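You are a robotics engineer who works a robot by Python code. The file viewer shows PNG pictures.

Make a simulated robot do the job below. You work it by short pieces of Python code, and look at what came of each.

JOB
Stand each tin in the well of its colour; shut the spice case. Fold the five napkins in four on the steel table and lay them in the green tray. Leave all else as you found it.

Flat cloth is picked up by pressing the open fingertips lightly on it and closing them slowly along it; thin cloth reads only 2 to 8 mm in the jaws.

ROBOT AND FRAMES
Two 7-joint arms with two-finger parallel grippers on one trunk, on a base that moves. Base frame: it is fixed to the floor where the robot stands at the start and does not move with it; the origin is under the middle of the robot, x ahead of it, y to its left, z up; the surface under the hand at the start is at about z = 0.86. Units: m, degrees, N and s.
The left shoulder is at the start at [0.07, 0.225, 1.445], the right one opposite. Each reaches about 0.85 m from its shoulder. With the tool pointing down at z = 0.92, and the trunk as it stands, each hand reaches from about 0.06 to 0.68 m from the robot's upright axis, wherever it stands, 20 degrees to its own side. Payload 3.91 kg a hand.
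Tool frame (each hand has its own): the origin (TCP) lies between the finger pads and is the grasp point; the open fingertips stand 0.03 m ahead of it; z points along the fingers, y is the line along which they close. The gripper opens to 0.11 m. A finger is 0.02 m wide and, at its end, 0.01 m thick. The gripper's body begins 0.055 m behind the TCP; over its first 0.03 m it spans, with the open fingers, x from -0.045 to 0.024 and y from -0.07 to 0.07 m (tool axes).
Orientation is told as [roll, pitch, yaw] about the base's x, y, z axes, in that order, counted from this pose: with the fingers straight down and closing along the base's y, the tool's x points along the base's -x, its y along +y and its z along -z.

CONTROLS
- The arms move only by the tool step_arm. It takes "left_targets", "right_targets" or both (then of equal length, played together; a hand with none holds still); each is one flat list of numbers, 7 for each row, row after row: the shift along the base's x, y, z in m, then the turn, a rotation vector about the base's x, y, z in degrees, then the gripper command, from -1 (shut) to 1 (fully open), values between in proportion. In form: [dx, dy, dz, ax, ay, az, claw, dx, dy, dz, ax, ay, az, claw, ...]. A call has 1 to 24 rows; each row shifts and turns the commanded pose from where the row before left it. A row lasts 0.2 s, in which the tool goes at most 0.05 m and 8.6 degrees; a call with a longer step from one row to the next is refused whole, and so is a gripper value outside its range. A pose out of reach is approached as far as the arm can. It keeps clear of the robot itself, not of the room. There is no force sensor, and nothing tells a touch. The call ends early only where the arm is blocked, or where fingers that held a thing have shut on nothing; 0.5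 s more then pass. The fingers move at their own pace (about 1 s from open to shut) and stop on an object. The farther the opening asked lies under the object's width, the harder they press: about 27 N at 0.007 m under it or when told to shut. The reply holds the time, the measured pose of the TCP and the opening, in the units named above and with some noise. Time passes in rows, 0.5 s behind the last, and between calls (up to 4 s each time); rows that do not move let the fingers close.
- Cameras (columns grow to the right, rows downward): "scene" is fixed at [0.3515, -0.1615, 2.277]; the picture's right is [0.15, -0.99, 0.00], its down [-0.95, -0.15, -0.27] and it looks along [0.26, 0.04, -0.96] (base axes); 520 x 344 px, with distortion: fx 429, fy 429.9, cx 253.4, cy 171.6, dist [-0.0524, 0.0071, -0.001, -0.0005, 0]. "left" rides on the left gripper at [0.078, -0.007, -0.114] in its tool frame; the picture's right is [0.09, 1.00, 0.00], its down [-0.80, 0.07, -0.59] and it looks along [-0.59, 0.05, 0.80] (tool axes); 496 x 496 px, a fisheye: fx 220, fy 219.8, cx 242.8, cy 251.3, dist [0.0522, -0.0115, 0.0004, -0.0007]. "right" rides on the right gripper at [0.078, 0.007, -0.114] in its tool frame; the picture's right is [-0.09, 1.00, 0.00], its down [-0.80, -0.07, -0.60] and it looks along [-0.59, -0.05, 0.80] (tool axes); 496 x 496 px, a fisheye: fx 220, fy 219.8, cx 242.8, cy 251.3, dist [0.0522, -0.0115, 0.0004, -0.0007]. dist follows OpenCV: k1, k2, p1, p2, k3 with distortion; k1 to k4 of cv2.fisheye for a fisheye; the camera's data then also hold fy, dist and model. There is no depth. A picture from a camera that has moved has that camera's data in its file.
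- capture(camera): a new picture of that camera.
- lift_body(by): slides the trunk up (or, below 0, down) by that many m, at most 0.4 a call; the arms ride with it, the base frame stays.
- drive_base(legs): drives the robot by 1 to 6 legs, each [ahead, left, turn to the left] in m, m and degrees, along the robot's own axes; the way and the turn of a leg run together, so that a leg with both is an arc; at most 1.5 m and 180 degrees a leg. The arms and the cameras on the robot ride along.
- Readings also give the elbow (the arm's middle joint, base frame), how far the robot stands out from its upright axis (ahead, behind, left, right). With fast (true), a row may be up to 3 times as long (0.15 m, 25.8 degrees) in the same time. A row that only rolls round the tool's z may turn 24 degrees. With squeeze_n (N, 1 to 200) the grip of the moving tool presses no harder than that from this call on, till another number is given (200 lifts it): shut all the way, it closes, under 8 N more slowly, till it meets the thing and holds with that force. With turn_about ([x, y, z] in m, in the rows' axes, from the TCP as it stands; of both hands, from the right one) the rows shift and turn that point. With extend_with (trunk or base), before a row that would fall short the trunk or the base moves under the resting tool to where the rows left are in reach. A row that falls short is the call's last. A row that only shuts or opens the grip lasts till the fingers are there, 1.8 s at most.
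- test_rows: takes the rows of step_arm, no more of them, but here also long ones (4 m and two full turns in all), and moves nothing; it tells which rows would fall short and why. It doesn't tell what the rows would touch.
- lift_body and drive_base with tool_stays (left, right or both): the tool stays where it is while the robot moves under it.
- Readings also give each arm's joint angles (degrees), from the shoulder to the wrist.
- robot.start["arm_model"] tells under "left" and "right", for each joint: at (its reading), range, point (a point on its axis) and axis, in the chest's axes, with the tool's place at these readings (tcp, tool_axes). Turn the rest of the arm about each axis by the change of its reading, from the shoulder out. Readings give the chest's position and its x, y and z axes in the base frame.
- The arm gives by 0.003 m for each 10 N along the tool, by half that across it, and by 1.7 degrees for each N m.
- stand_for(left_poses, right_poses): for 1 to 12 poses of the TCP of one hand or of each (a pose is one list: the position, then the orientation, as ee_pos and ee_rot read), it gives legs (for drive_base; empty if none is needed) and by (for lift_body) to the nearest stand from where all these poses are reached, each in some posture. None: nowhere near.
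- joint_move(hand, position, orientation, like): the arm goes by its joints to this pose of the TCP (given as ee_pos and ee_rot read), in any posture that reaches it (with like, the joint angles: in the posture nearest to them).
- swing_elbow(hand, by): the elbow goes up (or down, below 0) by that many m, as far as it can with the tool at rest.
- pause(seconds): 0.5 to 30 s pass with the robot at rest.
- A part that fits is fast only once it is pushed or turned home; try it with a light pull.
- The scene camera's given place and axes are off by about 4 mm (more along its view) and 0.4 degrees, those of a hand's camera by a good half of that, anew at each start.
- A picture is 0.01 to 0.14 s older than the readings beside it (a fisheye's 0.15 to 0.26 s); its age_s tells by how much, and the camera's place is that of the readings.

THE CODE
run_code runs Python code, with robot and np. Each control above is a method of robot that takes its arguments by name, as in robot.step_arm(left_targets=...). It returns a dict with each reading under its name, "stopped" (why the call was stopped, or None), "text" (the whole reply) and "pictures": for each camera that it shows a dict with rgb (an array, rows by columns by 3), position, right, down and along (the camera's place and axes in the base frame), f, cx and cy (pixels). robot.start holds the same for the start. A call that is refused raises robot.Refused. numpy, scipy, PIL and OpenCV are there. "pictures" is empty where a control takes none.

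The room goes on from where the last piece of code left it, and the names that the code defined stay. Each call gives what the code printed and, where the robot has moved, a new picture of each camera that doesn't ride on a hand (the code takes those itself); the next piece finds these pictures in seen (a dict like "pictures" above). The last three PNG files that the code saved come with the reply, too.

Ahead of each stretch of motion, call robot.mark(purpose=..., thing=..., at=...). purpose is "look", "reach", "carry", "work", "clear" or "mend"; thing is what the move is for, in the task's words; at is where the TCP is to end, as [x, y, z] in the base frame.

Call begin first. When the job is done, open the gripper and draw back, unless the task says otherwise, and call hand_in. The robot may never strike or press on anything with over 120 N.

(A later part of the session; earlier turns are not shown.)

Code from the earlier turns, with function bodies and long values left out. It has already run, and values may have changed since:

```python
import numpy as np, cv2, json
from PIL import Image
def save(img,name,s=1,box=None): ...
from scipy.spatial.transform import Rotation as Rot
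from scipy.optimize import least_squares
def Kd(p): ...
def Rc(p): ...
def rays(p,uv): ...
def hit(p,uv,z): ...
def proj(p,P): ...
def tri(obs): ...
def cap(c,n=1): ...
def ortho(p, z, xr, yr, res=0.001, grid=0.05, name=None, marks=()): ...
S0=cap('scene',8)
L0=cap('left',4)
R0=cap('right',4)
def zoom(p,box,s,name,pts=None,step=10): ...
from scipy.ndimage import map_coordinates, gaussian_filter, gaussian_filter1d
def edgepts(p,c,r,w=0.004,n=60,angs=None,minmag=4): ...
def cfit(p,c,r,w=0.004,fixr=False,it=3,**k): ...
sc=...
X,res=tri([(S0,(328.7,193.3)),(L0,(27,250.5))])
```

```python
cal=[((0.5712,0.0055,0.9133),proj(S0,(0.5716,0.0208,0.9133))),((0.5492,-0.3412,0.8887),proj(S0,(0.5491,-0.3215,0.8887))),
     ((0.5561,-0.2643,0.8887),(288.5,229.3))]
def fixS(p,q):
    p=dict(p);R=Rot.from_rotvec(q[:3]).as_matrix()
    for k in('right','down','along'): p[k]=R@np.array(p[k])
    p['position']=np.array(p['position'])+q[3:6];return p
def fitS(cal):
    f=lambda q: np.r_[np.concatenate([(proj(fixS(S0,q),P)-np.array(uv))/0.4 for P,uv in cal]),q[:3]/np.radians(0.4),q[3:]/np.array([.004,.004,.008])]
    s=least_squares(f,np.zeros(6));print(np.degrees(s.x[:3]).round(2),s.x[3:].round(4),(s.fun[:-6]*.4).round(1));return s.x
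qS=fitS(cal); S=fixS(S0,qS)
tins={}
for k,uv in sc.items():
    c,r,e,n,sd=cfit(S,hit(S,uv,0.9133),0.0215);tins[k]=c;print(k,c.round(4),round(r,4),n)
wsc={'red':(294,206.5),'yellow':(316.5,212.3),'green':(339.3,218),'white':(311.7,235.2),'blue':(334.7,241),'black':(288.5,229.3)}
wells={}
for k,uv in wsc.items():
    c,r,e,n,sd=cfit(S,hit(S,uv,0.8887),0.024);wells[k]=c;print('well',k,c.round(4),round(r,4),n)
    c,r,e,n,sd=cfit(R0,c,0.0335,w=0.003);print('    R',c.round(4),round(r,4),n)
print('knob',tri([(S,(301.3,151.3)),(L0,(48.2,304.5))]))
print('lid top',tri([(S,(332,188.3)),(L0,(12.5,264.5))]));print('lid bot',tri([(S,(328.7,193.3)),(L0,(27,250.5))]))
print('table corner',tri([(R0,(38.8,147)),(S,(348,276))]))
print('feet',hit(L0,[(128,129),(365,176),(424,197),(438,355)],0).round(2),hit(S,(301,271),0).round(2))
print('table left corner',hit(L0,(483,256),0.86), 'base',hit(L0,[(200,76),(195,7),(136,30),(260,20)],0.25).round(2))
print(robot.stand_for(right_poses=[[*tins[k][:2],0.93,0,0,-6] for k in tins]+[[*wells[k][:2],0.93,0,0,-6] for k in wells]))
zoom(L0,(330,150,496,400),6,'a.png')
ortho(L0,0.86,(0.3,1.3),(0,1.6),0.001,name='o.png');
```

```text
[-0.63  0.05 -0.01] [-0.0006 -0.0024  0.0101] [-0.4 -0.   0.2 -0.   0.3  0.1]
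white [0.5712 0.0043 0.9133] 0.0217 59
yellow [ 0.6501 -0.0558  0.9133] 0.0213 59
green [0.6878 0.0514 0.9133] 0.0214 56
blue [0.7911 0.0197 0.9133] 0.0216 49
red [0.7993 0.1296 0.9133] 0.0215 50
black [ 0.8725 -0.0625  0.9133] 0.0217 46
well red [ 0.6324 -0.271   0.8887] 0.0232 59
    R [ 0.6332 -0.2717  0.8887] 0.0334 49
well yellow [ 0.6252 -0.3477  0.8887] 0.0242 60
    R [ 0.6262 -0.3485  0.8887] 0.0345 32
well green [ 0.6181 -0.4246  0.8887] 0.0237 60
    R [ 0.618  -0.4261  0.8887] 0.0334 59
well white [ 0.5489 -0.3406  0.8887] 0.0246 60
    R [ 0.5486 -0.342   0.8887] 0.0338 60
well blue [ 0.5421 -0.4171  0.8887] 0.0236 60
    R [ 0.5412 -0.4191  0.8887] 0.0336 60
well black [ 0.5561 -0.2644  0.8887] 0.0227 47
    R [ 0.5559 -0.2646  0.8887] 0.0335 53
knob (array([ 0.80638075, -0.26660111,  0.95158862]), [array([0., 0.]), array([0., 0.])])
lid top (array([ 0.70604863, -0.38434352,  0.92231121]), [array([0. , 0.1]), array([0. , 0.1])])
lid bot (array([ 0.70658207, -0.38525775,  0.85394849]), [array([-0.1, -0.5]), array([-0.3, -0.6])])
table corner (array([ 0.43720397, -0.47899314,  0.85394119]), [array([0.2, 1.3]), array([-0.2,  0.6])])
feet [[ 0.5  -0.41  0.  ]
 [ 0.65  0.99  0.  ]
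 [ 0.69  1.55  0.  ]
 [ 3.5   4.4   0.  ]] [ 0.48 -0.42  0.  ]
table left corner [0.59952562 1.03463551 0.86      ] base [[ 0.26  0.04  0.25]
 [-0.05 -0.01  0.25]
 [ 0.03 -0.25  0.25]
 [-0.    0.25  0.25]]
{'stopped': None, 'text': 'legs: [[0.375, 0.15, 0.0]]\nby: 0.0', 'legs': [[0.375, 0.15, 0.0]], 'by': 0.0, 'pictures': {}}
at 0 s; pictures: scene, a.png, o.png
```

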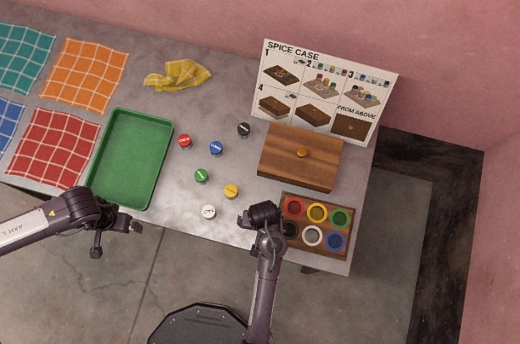

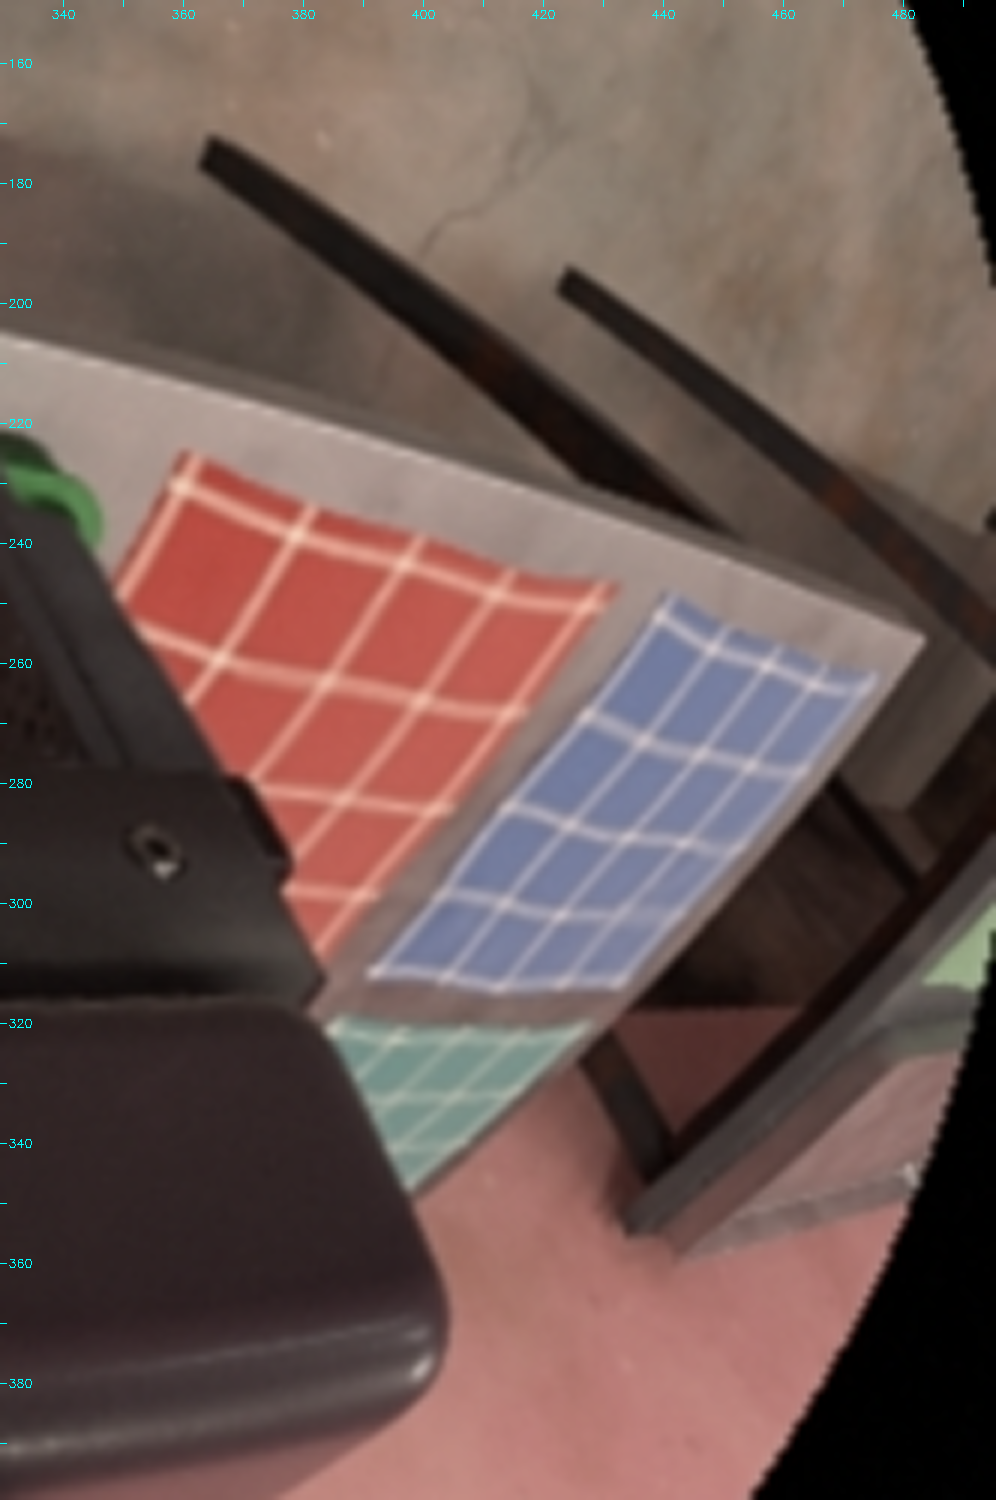

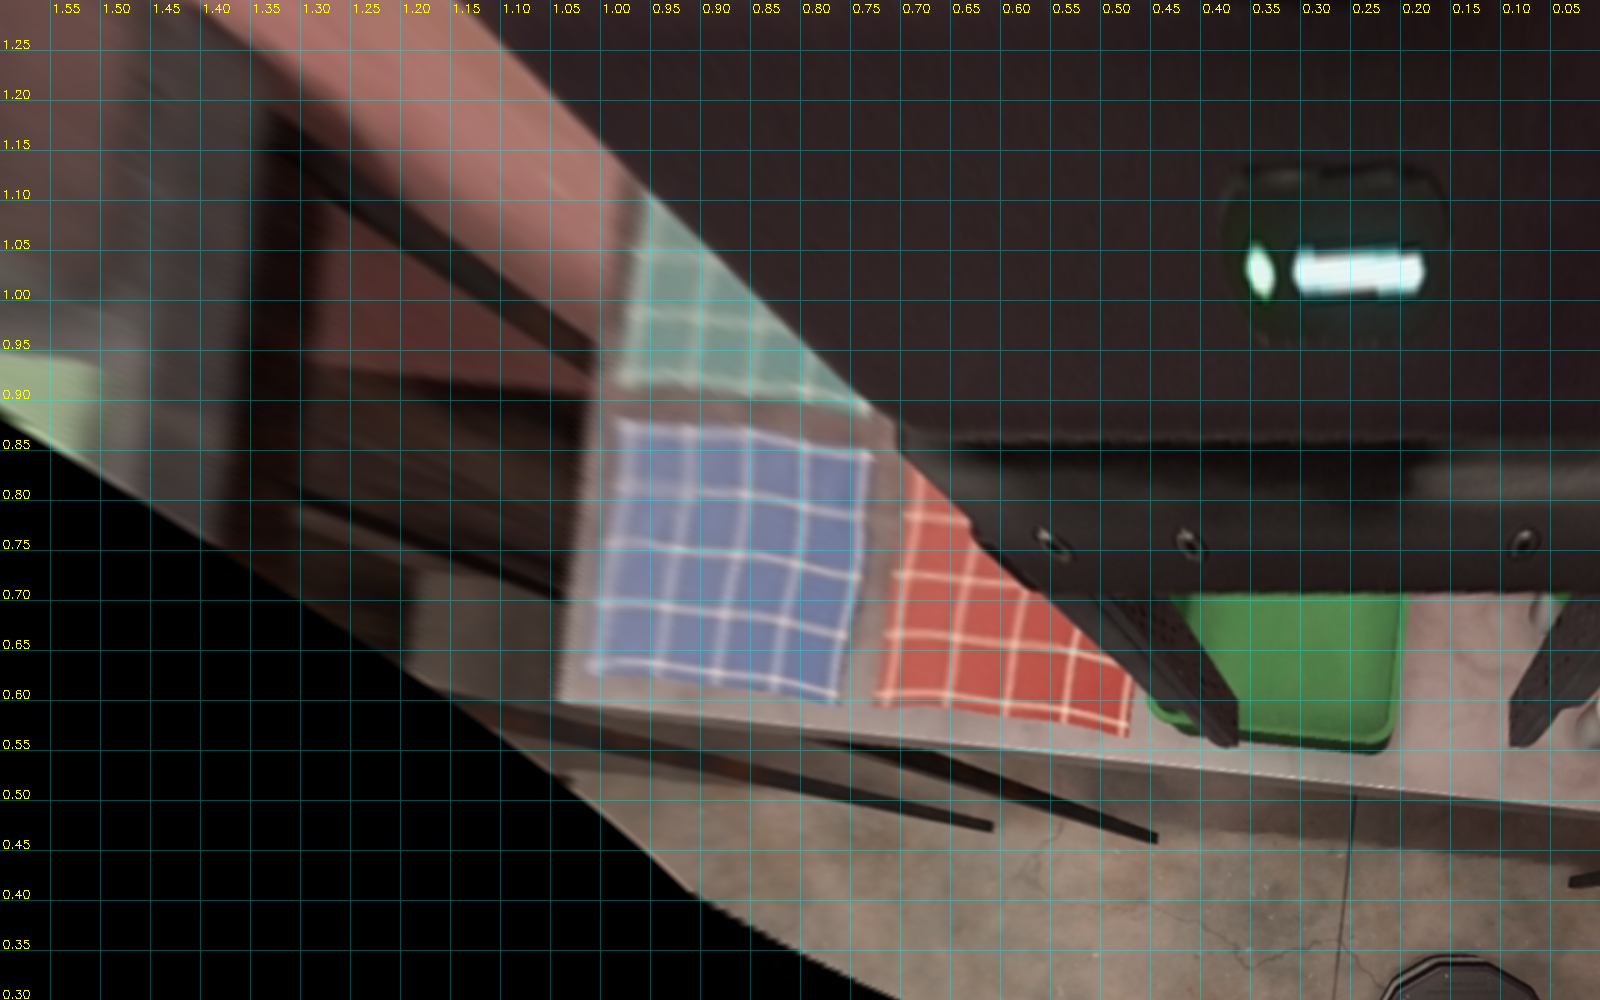

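```python
AM=robot.start['arm_model']
def fk(h,q,allp=False):
    m=AM[h];R=np.eye(3);t=np.zeros(3);pts=[];axs=[]
    for i in range(7):
        p=R@np.array(m['point'][i])+t;a=R@np.array(m['axis'][i]);a/=np.linalg.norm(a);pts.append(p);axs.append(a)
        Ri=Rot.from_rotvec(a*np.radians(q[i]-m['at'][i])).as_matrix();R=Ri@R;t=Ri@(t-p)+p
    P=R@np.array(m['tcp'])+t;A=R@np.array(m['tool_axes']).T
    return (P,A,np.array(pts),np.array(axs)) if allp else (P,A)
T0=np.diag([-1.,1,-1])
def rpy2R(r): return Rot.from_euler('xyz',r,degrees=True).as_matrix()@T0
def R2rpy(R): return Rot.from_matrix(R@T0).as_euler('xyz',degrees=True)
def ik(h,P,A,base,cz,q0,margin=6):
    Rb=Rot.from_euler('z',base[2],degrees=True).as_matrix()
    Pc=Rb.T@(np.array(P)-np.array([base[0],base[1],cz]))-np.array([0.006,0,0]);Ac=Rb.T@A
    lo,hi=np.array(AM[h]['range']).T;lo=lo+margin;hi=hi-margin;lo[3]=15
    q0=np.clip(q0,lo+.1,hi-.1)
    def f(q):
        p,a=fk(h,q);return np.r_[(p-Pc)*1000,Rot.from_matrix(a@Ac.T).as_rotvec()*300,(q-q0)*0.02]
    s=least_squares(f,q0,bounds=(lo,hi),max_nfev=40);el=fk(h,s.x,True)[2][3]
    return s.x,np.linalg.norm(s.fun[:6]),Rb@el+np.array([base[0],base[1],cz])
qR=np.array(AM['right']['at'])
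knob=np.array([0.8064,-0.2666,0.9516])
for base,cz in (((0.30,0.05,-6),1.445),((0.34,0.05,-6),1.445),((0.34,0.05,0),1.445),((0.30,0.05,-6),1.38)):
    print(base,cz)
    for nm,P in [('t'+k,v+[0,0,0.01]) for k,v in tins.items()]+[('t^'+k,tins[k]+[0,0,0.1]) for k in('white','black')]+[('w'+k,wells[k]+[0,0,0.04]) for k in('black','blue','green')]+[('w^black',wells['black']+[0,0,0.13]),('knob',knob+[0,0,0.01])]:
        q,e,el=ik('right',P,rpy2R([0,0,-6]),base,cz,qR);print('  ',nm,q.round(0),round(e,1),el.round(2))
```

```text
(0.3, 0.05, -6) 1.445
   twhite [-12.  11. -42. 103. -13. -87.  56.] 0.0 [ 0.29 -0.22  1.15]
   tyellow [ -8.   4. -25.  97. -19. -88.  44.] 0.0 [ 0.32 -0.19  1.15]
   tgreen [  6.  -4. -39.  80. -12. -87.  51.] 0.0 [ 0.39 -0.15  1.15]
   tblue [ 21. -10. -28.  60. -11. -83.  41.] 0.0 [ 0.47 -0.13  1.18]
   tred [ 37. -17. -43.  37. -41. -68.  83.] 18.1 [ 0.53 -0.1   1.23]
   tblack [ 36.  -9. -17.  39. -11. -76.  30.] 0.0 [ 0.53 -0.15  1.22]
   t^white [ -16.    6.  -36.  117.  -22. -102.   58.] 0.0 [ 0.27 -0.19  1.15]
   t^black [ 32.  -9. -13.  59. -18. -93.  34.] 0.0 [ 0.52 -0.15  1.21]
   wblack [-26.  -7.  21. 112. -39. -84.  17.] 0.0 [ 0.23 -0.14  1.17]
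   wblue [ -7.  -7.  53.  99. -50. -88.  -4.] 0.0 [ 0.32 -0.16  1.15]
   wgreen [ -0.   1.  43.  88. -45. -89.   2.] 0.0 [ 0.35 -0.2   1.15]
   w^black [-25. -17.  24. 128. -27. -99.  -2.] 0.0 [ 0.24 -0.09  1.18]
   knob [ 18.   3.   9.  72. -29. -91.  20.] 0.0 [ 0.45 -0.21  1.17]
(0.34, 0.05, -6) 1.445
   twhite [-14.  17. -47. 108. -11. -86.  60.] 0.0 [ 0.31 -0.25  1.16]
   tyellow [-14.   8. -27. 103. -19. -87.  47.] 0.0 [ 0.32 -0.21  1.15]
   tgreen [  1.  -0. -42.  87. -12. -88.  54.] 0.0 [ 0.4  -0.17  1.15]
   tblue [ 13.  -7. -30.  71. -13. -86.  44.] 0.0 [ 0.47 -0.14  1.16]
   tred [ 31. -17. -42.  44. -37. -75.  80.] 0.4 [ 0.55 -0.1   1.21]
   tblack [ 25.  -6. -18.  56. -15. -82.  33.] 0.0 [ 0.53 -0.16  1.18]
   t^white [ -20.   11.  -40.  122.  -22. -101.   63.] 0.0 [ 0.29 -0.22  1.16]
   t^black [ 23.  -9. -13.  72. -21. -97.  36.] 0.0 [ 0.52 -0.15  1.18]
   wblack [-33.  -8.  24. 116. -41. -81.  17.] 0.0 [ 0.24 -0.13  1.19]
   wblue [ -9. -11.  60. 102. -53. -88.  -7.] 0.0 [ 0.35 -0.14  1.15]
   wgreen [ -4.  -3.  49.  94. -48. -89.  -1.] 0.0 [ 0.37 -0.18  1.14]
   w^black [-35. -17.  21. 133. -14. -95. -13.] 0.0 [ 0.24 -0.09  1.2 ]
   knob [ 11.   1.  12.  82. -31. -93.  19.] 0.0 [ 0.46 -0.2   1.15]
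(0.34, 0.05, 0) 1.445
   twhite [-18.  19. -43. 111.  -9. -85.  61.] 0.0 [ 0.33 -0.26  1.17]
   tyellow [-19.   9. -22. 107. -18. -86.  47.] 0.0 [ 0.33 -0.22  1.16]
   tgreen [ -3.   3. -37.  92. -11. -88.  55.] 0.0 [ 0.41 -0.18  1.14]
   tblue [  9.  -4. -25.  77. -13. -87.  45.] 0.0 [ 0.47 -0.15  1.15]
   tred [ 20. -14. -35.  58.  -6. -83.  49.] 0.0 [ 0.52 -0.09  1.18]
   tblack [ 20.  -3. -12.  64. -16. -84.  35.] 0.0 [ 0.53 -0.16  1.17]
   t^white [-23.  14. -36. 125. -21. -99.  65.] 0.0 [ 0.3  -0.24  1.17]
   t^black [ 19.  -6.  -7.  79. -21. -99.  36.] 0.0 [ 0.52 -0.14  1.17]
   wblack [-35. -14.  32. 118. -43. -79.  15.] 0.0 [ 0.25 -0.11  1.19]
   wblue [ -7. -13.  71. 103. -55. -87. -10.] 0.0 [ 0.37 -0.13  1.15]
   wgreen [ -4.  -5.  59.  96. -49. -89.  -4.] 0.0 [ 0.39 -0.17  1.15]
   w^black [-40. -17.  20. 136.  10. -93. -30.] 0.0 [ 0.23 -0.09  1.21]
   knob [  7.   0.  20.  87. -32. -94.  18.] 0.0 [ 0.46 -0.18  1.15]
(0.3, 0.05, -6) 1.38
   twhite [-15.   8. -37. 114. -21. -98.  58.] 0.0 [ 0.28 -0.2   1.09]
   tyellow [-10.  -0. -21. 107. -24. -99.  44.] 0.0 [ 0.31 -0.17  1.08]
   tgreen [  4.  -6. -35.  91. -18. -98.  53.] 0.0 [ 0.38 -0.14  1.09]
   tblue [ 19. -11. -25.  72. -17. -94.  44.] 0.0 [ 0.46 -0.13  1.11]
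   tred [ 50. -17. -52.  35. -71. -58. 116.] 13.8 [ 0.57 -0.1   1.21]
   tblack [ 32.  -9. -14.  55. -17. -89.  33.] 0.0 [ 0.52 -0.15  1.14]
   t^white [ -11.   11.  -45.  126.   -0. -109.   46.] 12.9 [ 0.29 -0.22  1.09]
   t^black [  33.  -12.  -10.   68.  -20. -103.   34.] 0.0 [ 0.52 -0.14  1.15]
   wblack [-24. -17.  26. 124. -37. -96.   6.] 0.0 [ 0.25 -0.09  1.11]
   wblue [  -1.  -14.   58.  111.  -40. -100.  -20.] 0.0 [ 0.35 -0.13  1.09]
   wgreen [   4.   -6.   49.  100.  -40. -101.   -9.] 0.0 [ 0.38 -0.17  1.08]
   w^black [ -27.   -7.   14.  137.   -1. -109.  -15.] 3.1 [ 0.23 -0.14  1.11]
   knob [  19.   -2.   13.   81.  -30. -102.   17.] 0.0 [ 0.46 -0.19  1.1 ]
at 0 s; pictures: none, as the robot has not moved
```

```python
print('card top',tri([(S,(265,38)),(L0,(117,413.5))]),tri([(S,(398,74)),(L0,(15,370))]),hit(S,[(251,115),(366,147)],0.855))
robot.mark(purpose='reach',thing='green tin',at=[0.688,0.051,0.922])
st=robot.drive_base(legs=[[0.335,0.07,0]]);print(st['text'])
R1=cap('right',3);L1=cap('left',3)
save(R1['rgb'],'r.png',2);save(L1['rgb'],'l.png',2)
```

```text
card top (array([ 1.09814231, -0.09716763,  1.11793431]), [array([0., 0.]), array([0., 0.])]) (array([ 1.04415241, -0.51683153,  1.11487675]), [array([-0. , -0.1]), array([-0.1, -0.1])]) [[ 0.94671525 -0.07825485  0.855     ]
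 [ 0.89149794 -0.49905994  0.855     ]]
clock: 2.7
left_ee_pos: [0.7982, 0.2946, 1.105]
left_ee_rot: [-0.1, 0.2, 0.0]
left_opening: 0.11
left_joint angles: [98.4, 47.2, -114.9, 103.9, -70.3, 1.0, 145.7]
left_elbow: [0.619, 0.502, 1.468]
right_ee_pos: [0.8701, -0.0999, 1.0178]
right_ee_rot: [-0.1, 0.2, -0.1]
right_opening: 0.11
right_joint angles: [17.6, -4.7, 1.4, 82.7, -26.7, -101.2, 26.4]
right_elbow: [0.513, -0.131, 1.166]
trunk travel left (down, up): [-0.94, 0.0]
robot x, y, heading: [0.3365, 0.0707, -0.1]
stands out: [0.59, 0.26, 0.51, 0.28]
chest position: [0.3431, 0.0711, 1.4448]
chest axes: [[1.0, 0.0001, -0.0067], [-0.0001, 1.0, -0.0011], [0.0067, 0.0011, 1.0]]
at 3 s; pictures: scene, r.png, l.png
```

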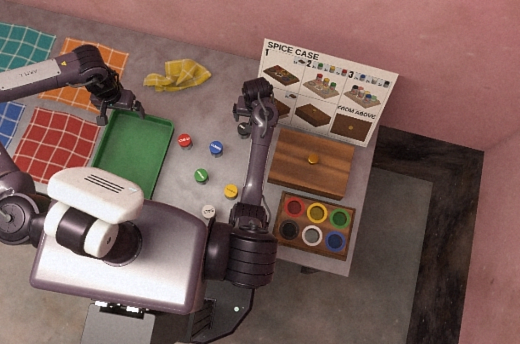

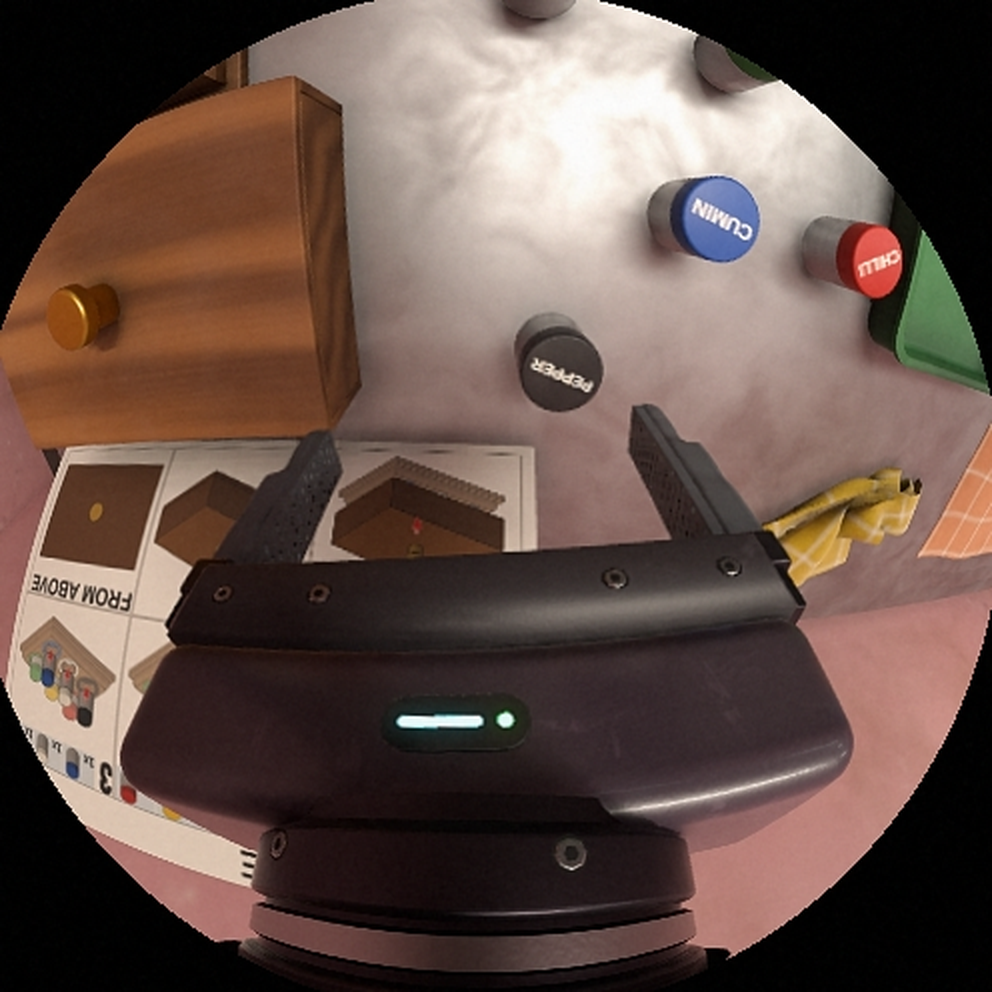

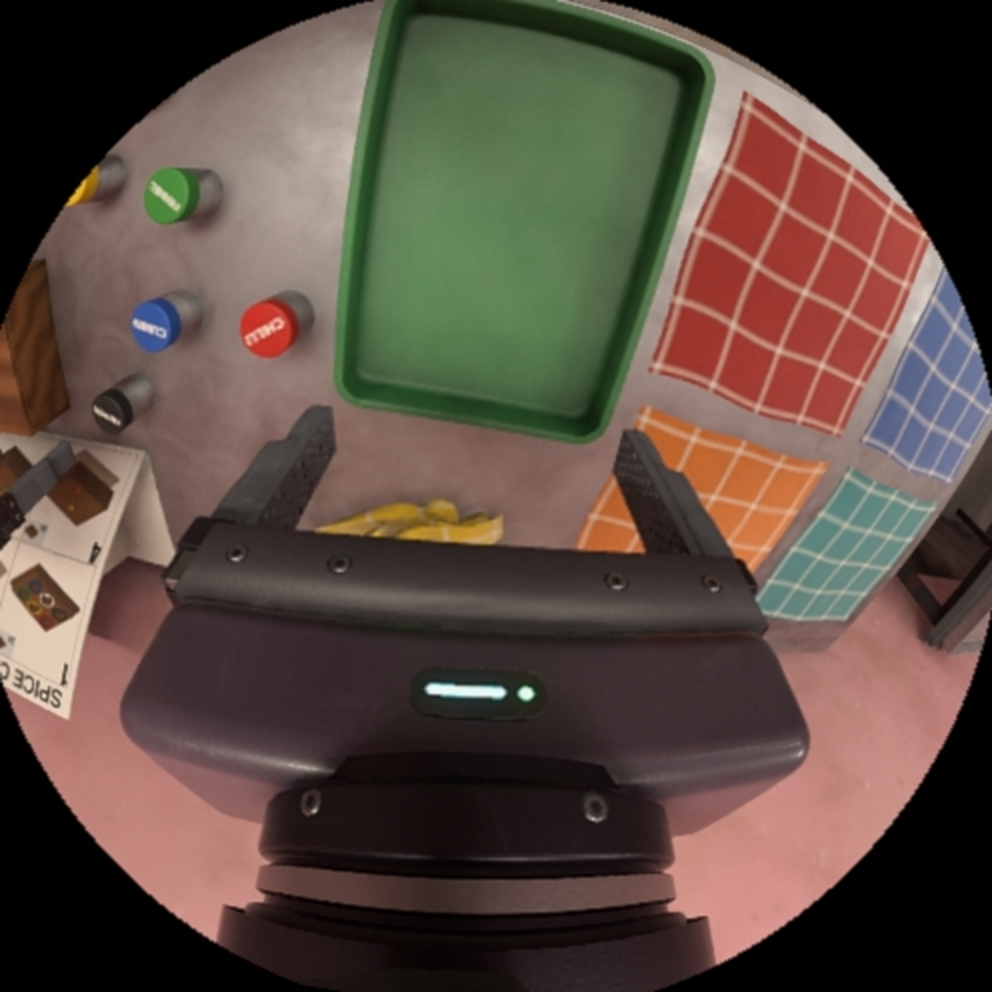

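```python
def scene(n=4): return fixS(cap('scene',n),qS)
S1=scene(6)
ortho(S1,0.855,(0.4,1.25),(-0.6,0.95),0.001,name='o.png')
def tinfit(views,c0,r=0.0215):
    E=[]
    for p in views:
        c,rr,e,n,sd=cfit(p,c0,r);E.append(e);print('   ',c.round(4),round(rr,4),n)
    f=lambda q: np.concatenate([np.linalg.norm(hit(p,e,q[2])[:,:2]-q[:2],axis=1)-q[3] for p,e in zip(views,E)])
    s=least_squares(f,[*c0,r],loss='cauchy',f_scale=0.001);return s.x
for k in('blue','red','black'): print(k,tinfit([R1,L1,S1],tins[k]).round(4))
print(tinfit([L1,S1],tins['green']).round(4))
for k in('yellow','white'): print(k,cfit(S1,tins[k],0.0215)[0].round(4))
print('knob',tri([(S1,(313,160)),(R1,(33.5,158.5))]))
zoom(S1,(230,100,400,285),7,'a.png');
```

```text
[0.7922 0.0223 0.9133] 0.0216 52
    [0.794  0.0218 0.9133] 0.0215 49
    [0.791  0.0197 0.9133] 0.0216 49
blue [0.7925 0.0217 0.9138 0.0216]
    [0.801  0.1333 0.9133] 0.0216 58
    [0.8021 0.1307 0.9133] 0.0214 51
    [0.799  0.1299 0.9133] 0.0215 49
red [0.801  0.1314 0.9151 0.0213]
    [ 0.8731 -0.0613  0.9133] 0.0219 40
    [ 0.8739 -0.0587  0.9133] 0.0217 45
    [ 0.8728 -0.0631  0.9133] 0.022 42
black [ 0.8741 -0.0615  0.9112  0.022 ]
    [0.6919 0.053  0.9133] 0.0215 53
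    [0.6877 0.0514 0.9133] 0.0215 56
[0.689  0.0516 0.9106 0.0216]
yellow [ 0.65   -0.0557  0.9133]
white [0.5712 0.0041 0.9133]
knob (array([ 0.78452845, -0.30850954,  0.95335599]), [array([ 0.3, -0.6]), array([ 0.2, -2. ])])
at 3 s; pictures: o.png, a.png
```

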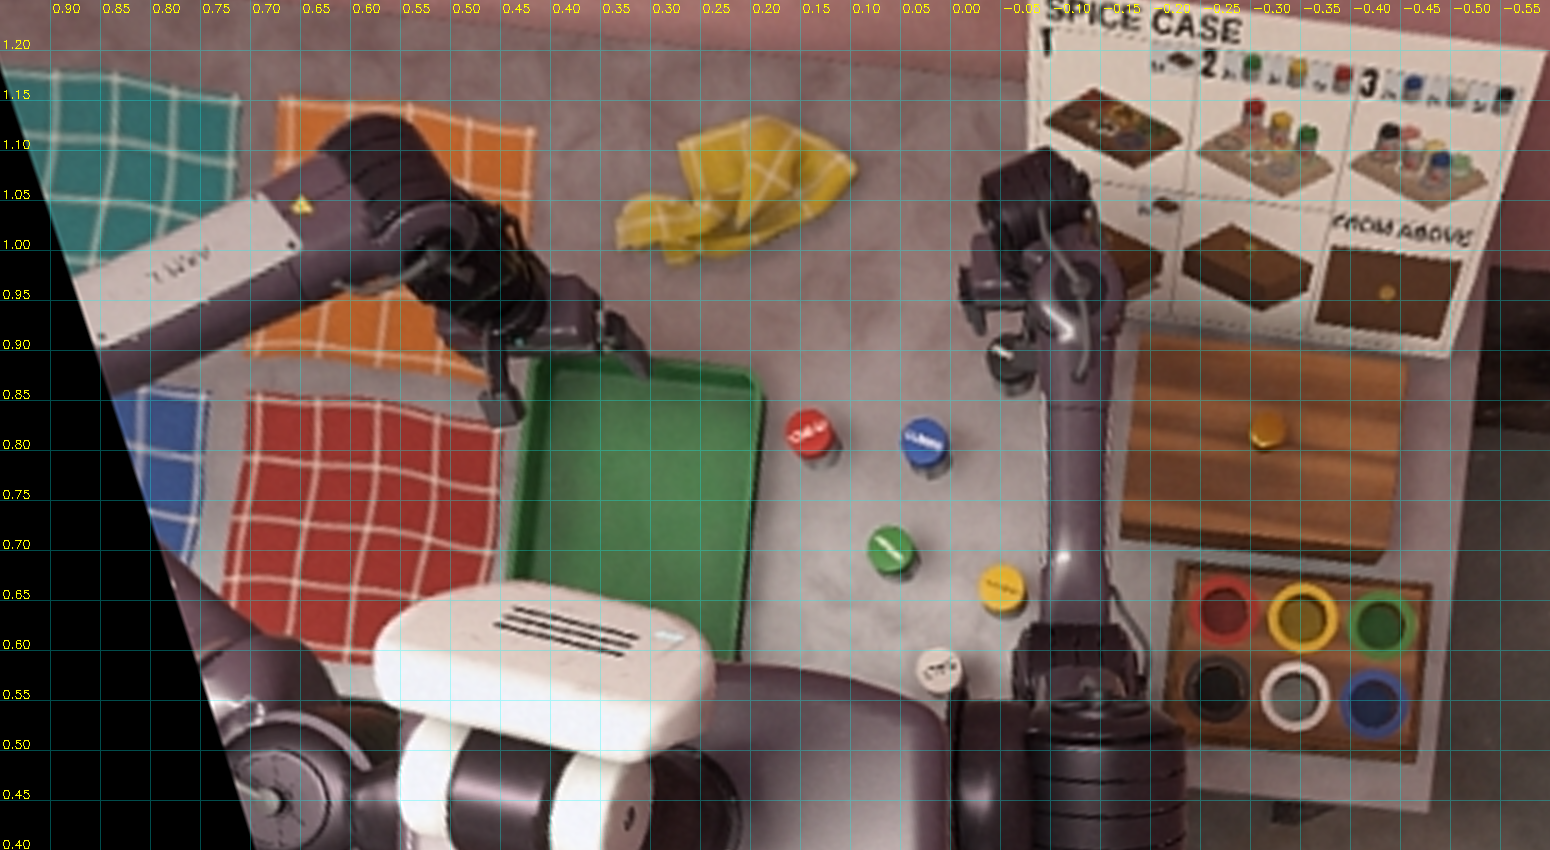

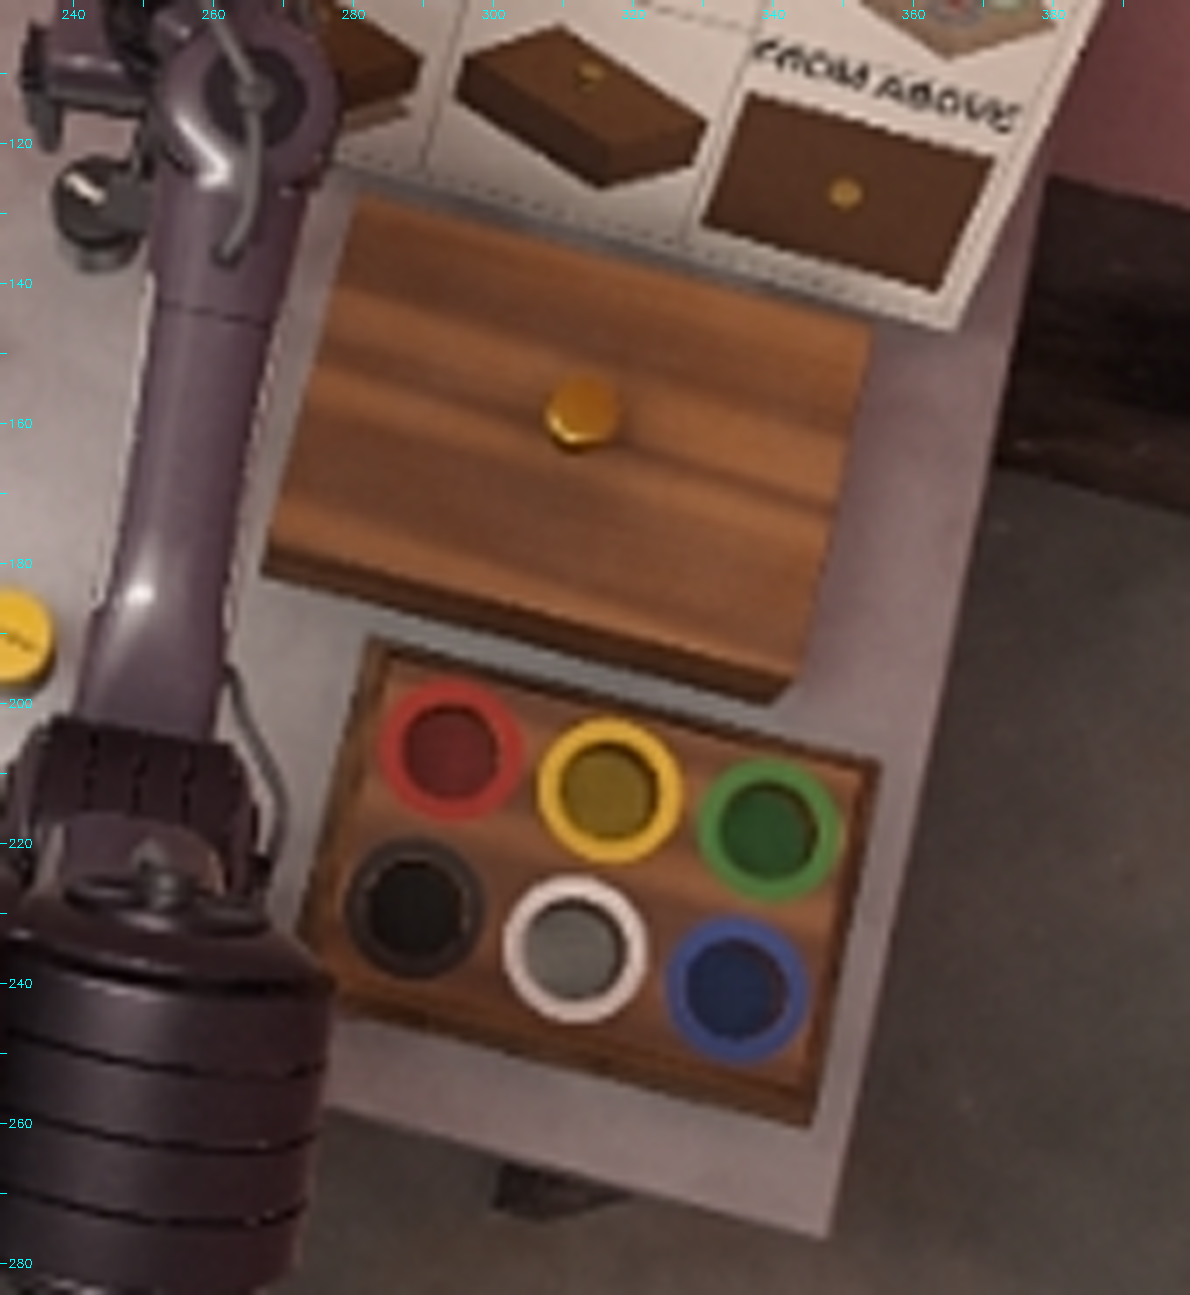

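```python
ST=st
CMD={h:dict(p=np.array(st[h+'_ee_pos'],float),R=rpy2R(st[h+'_ee_rot']),o=0.11) for h in('left','right')}
def sync(s,hands=('left','right')):
    for h in hands: CMD[h]['p']=np.array(s[h+'_ee_pos'],float);CMD[h]['R']=rpy2R(s[h+'_ee_rot'])
def W(p=None,r=None,o=None): return dict(p=p,r=r,o=o)
def gval(o): return float(np.clip(2*o/0.11-1,-1,1))
def plan(paths,v=0.045,blend=0.04,acc=0.02,w=8.0,vend=None,vstart=None):
    hs=list(paths);n=len(paths[hs[0]]);K={}
    for h in hs:
        c=CMD[h];P=[c['p']];Rr=[c['R']];O=[c['o']]
        for q in paths[h]:
            P.append(P[-1] if q['p'] is None else np.array(q['p'],float))
            r=q['r'];Rr.append(Rr[-1] if r is None else (np.array(r) if np.ndim(r)==2 else rpy2R(r)));O.append(O[-1] if q['o'] is None else q['o'])
        K[h]=(np.array(P),Rr,np.array(O))
    seg=np.array([max(max(np.linalg.norm(K[h][0][i+1]-K[h][0][i]),np.degrees(Rot.from_matrix(K[h][1][i+1]@K[h][1][i].T).magnitude())/w*v,1e-4) for h in hs) for i in range(n)])
    cs=np.r_[0,np.cumsum(seg)];Ltot=cs[-1]
    def lin(h,s):
        i=int(np.clip(np.searchsorted(cs,s,'right')-1,0,n-1));t=(s-cs[i])/seg[i];P,Rr,O=K[h]
        return P[i]+t*(P[i+1]-P[i]),Rot.from_rotvec(t*Rot.from_matrix(Rr[i+1]@Rr[i].T).as_rotvec()).as_matrix()@Rr[i],O[i]+t*(O[i+1]-O[i])
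    def at(h,s):
        p,R,o=lin(h,s)
        for i in range(1,n):
            b=min(blend,seg[i-1]/2,seg[i]/2)
            if abs(s-cs[i])<b:
                t=(s-cs[i]+b)/(2*b);p=(1-t)**2*lin(h,cs[i]-b)[0]+2*t*(1-t)*K[h][0][i]+t*t*lin(h,cs[i]+b)[0]
        return p,R,o
    ss=np.linspace(0,Ltot,400);v0=vstart or acc*0.4;v1=vend or acc*0.3
    vv=np.minimum(v,np.minimum(np.sqrt(v0**2+2*acc*ss),np.sqrt(v1**2+2*acc*0.7*(Ltot-ss))))
    tt=np.r_[0,np.cumsum(np.diff(ss)/((vv[1:]+vv[:-1])/2))];N=int(np.ceil(tt[-1]))
    sk=np.interp(np.arange(1,N+1)*tt[-1]/N,tt,ss)
    return {h:[at(h,s) for s in sk] for h in hs}
def torows(h,poses):
    p,R=CMD[h]['p'],CMD[h]['R'];rows=[]
    for q,Q,o in poses:
        rows.append([*(q-p),*np.degrees(Rot.from_matrix(Q@R.T).as_rotvec()),gval(o)]);p,R=q,Q
    return np.array(rows)
def show(s,hs=('left','right')):
    for h in hs: print(' ',h,'pos',s[h+'_ee_pos'],'rot',s[h+'_ee_rot'],'open',s[h+'_opening'],'err mm',((np.array(s[h+'_ee_pos'])-CMD[h]['p'])*1000).round(1),'q',s[h+'_joint angles'])
def play(pl,quiet=False,**kw):
    global ST
    N=len(next(iter(pl.values())));nch=int(np.ceil(N/24));sz=int(np.ceil(N/nch))
    for a in range(0,N,sz):
        args={h+'_targets':[float(x) for x in torows(h,pl[h][a:a+sz]).ravel()] for h in pl}
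        s=robot.step_arm(**args,**kw);ST=s
        for h in pl:
            q=pl[h][a:a+sz][-1];CMD[h]=dict(p=np.array(q[0]),R=q[1],o=q[2])
        if s['stopped']:
            print('STOPPED',s['stopped']);print(s['text']);show(s,pl);sync(s,pl);raise RuntimeError('stopped')
    if not quiet: print('rows',N,'t',s['clock']);show(s,pl)
    return s
def test(pl):
    N=len(next(iter(pl.values())));idx=np.unique(np.linspace(0,N-1,min(N,24)).round().astype(int))
    r=robot.test_rows(**{h+'_targets':[float(x) for x in torows(h,[pl[h][i] for i in idx]).ravel()] for h in pl});print('test:',r['text']);return r
def hold(h,o=None,n=1):
    c=CMD[h];return [(c['p'],c['R'],c['o'] if o is None else o)]*n
def go(kw=None,**a):
    paths={h:a.pop(h) for h in('left','right') if h in a};return play(plan(paths,**a),**(kw or {}))
tins['green']=np.array([0.689,0.0525,0.913]);g=tins['green']
pl=plan({'right':[W([g[0],g[1],0.975],[0,0,-6],0.075)],'left':[W([0.70,0.50,1.10],[0,0,0])]})
test(pl)
robot.mark(purpose='reach',thing='green tin',at=[g[0],g[1],0.922])
play(pl)
R2=cap('right',2);save(R2['rgb'],'r.png',2)
print(cfit(R2,g,0.0215)[:2])
```

```text
test: every row is in reach
rows 8 t 5.4
  right pos [0.6873, 0.0515, 0.9759] rot [-0.1, -0.3, -6.1] open 0.0763 err mm [-1.7 -1.   0.9] q [-5.8, 1.5, -31.0, 102.1, -17.8, -96.2, 54.8]
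  left pos [0.698, 0.499, 1.1011] rot [-0.2, 0.1, 0.1] open 0.11 err mm [-2.  -1.   1.1] q [101.8, 86.9, -118.0, 109.7, -74.5, -4.7, 112.0]
(array([0.68553679, 0.04975599, 0.913     ]), np.float64(0.02182016647600519))
at 5 s; pictures: scene, r.png
```

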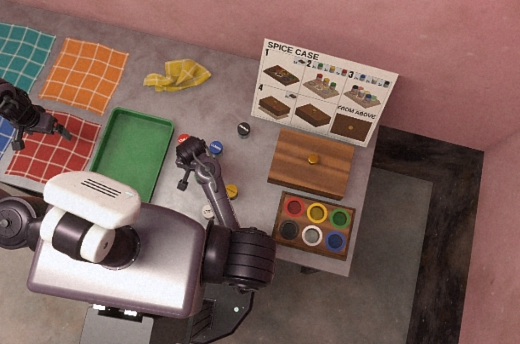

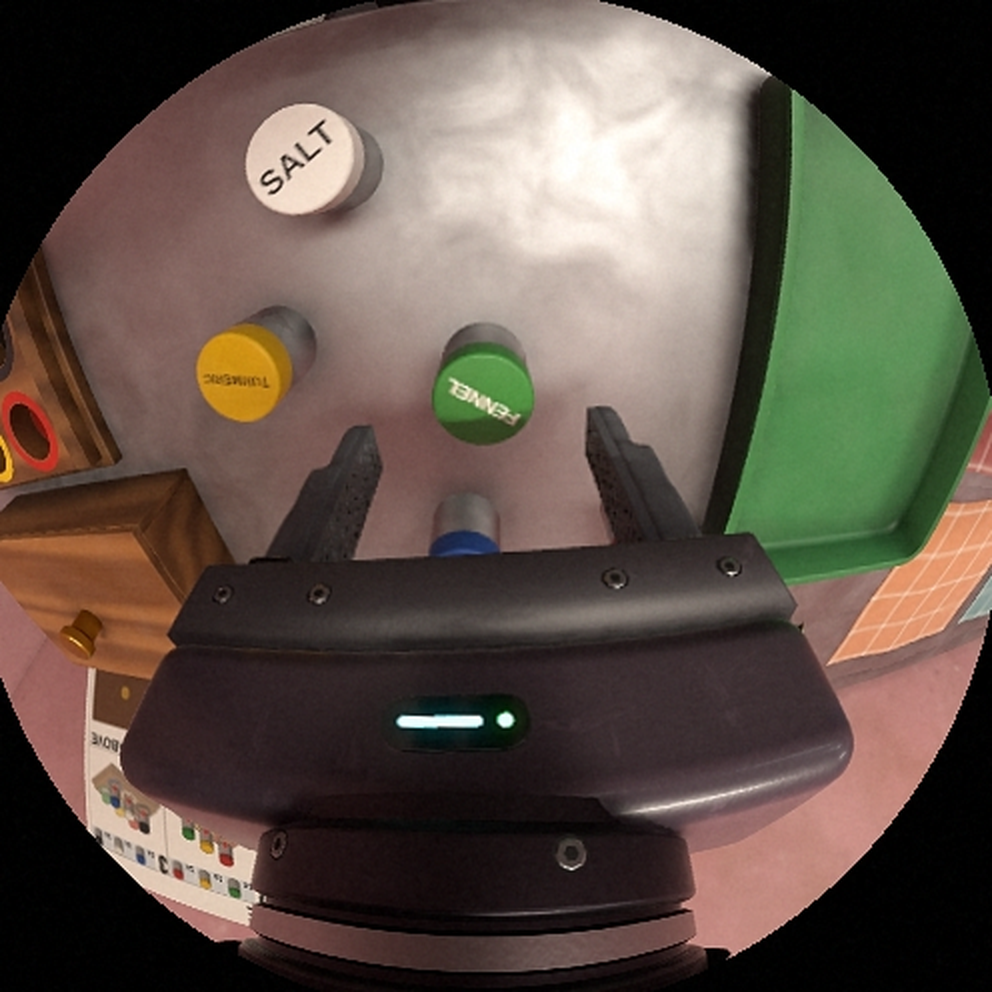

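```python
print(robot.capture(camera='right').keys())
print(R2['position'])
for k in('white','yellow'): print(k,cfit(R2,tins[k],0.0215)[:2])
sync(ST)
for h in CMD: CMD[h]['R']=rpy2R([0,0,-6 if h=='right' else 0])
g=np.array([0.6862,0.050,0.913])
go(right=[W([g[0],g[1],0.922],None,0.065)],v=0.03)
s=play({'right':hold('right',0.0,1)},squeeze_n=20)
R3=cap('right',2);save(R3['rgb'],'r.png',2)
c3=cfit(R3,g,0.0215);print(c3[:2])
```

```text
dict_keys(['stopped', 'text', 'taken', 'pictures'])
[0.6106 0.0663 1.0895]
white (array([0.56915707, 0.00268393, 0.9133    ]), np.float64(0.022014345956792768))
yellow (array([ 0.64800399, -0.05773315,  0.9133    ]), np.float64(0.021939480944444378))
rows 3 t 6.6
  right pos [0.6857, 0.0497, 0.9226] rot [0.2, 0.0, -6.1] open 0.0653 err mm [-0.5 -0.3  0.6] q [-4.6, 3.6, -32.6, 93.7, -16.6, -87.5, 55.5]
rows 1 t 8.5
  right pos [0.6862, 0.0499, 0.9227] rot [0.1, -0.2, -6.1] open 0.043 err mm [ 0.  -0.1  0.7] q [-4.4, 3.9, -33.1, 93.8, -16.4, -87.4, 55.8]
(array([0.68614251, 0.0472816 , 0.913     ]), np.float64(0.021936948155541626))
at 9 s; pictures: scene, r.png
```

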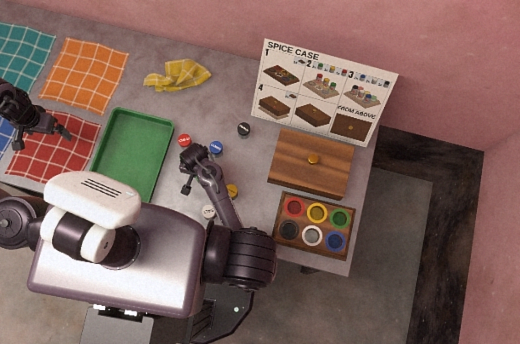

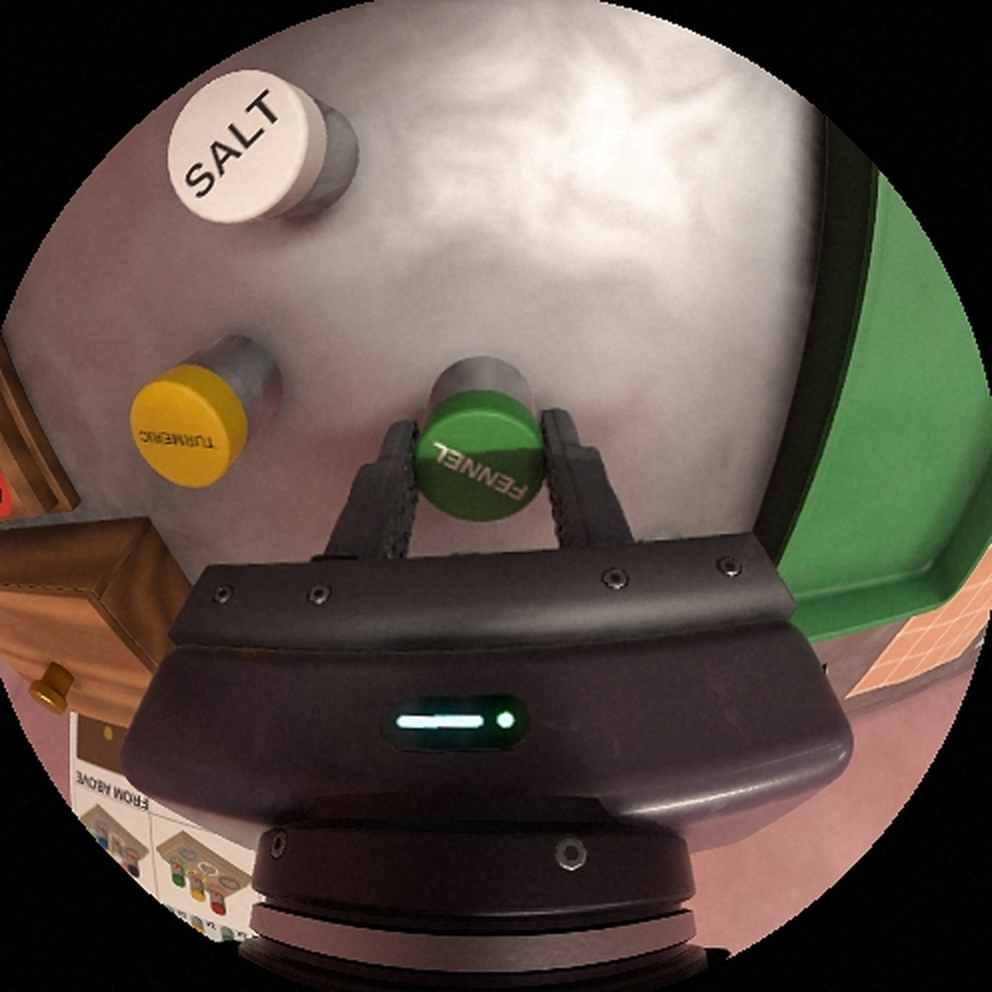

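```python
def tcp(h,s=None):
    s=s or ST;return np.array(s[h+'_ee_pos'],float),rpy2R(s[h+'_ee_rot'])
w=wells['green']
robot.mark(purpose='carry',thing='green tin',at=[w[0],w[1],0.934])
go(right=[W([g[0],g[1],1.0]),W([w[0],w[1],1.0]),W([w[0]-0.001,w[1]+0.001,0.972])])
R4=cap('right',3);save(R4['rgb'],'r.png',2)
P,A=tcp('right')
ct=cfit(R4,P+[0,-0.002,-0.0097],0.0218,w=0.003);print('tin',ct[:2],ct[3])
E=[ct[2]]
for k in wells:
    c=cfit(R4,wells[k]+[-0.001,-0.002,0],0.0335,w=0.004);print(k,c[0].round(4),round(c[1],4),c[3]);E.append(c[2])
zoom(R4,(130,30,420,290),4,'a.png',np.vstack(E));
```

```text
rows 15 t 10.5
  right pos [0.6552, -0.1588, 1.0007] rot [0.0, -0.2, -6.0] open 0.043 err mm [ 38.1 264.8  28.7] q [-23.9, -7.8, 9.3, 122.1, -24.7, -97.7, 18.8]
tin (array([ 0.65478786, -0.16137969,  0.991     ]), np.float64(0.021996182442141562)) 53
red [ 0.6309 -0.2726  0.8887] 0.0338 60
yellow [ 0.6237 -0.3507  0.8887] 0.034 60
green [ 0.6166 -0.4289  0.8887] 0.0339 60
white [ 0.546  -0.3437  0.8887] 0.0341 60
blue [ 0.5386 -0.4219  0.8887] 0.034 60
black [ 0.5533 -0.2655  0.8887] 0.0339 60
at 11 s; pictures: scene, r.png, a.png
```

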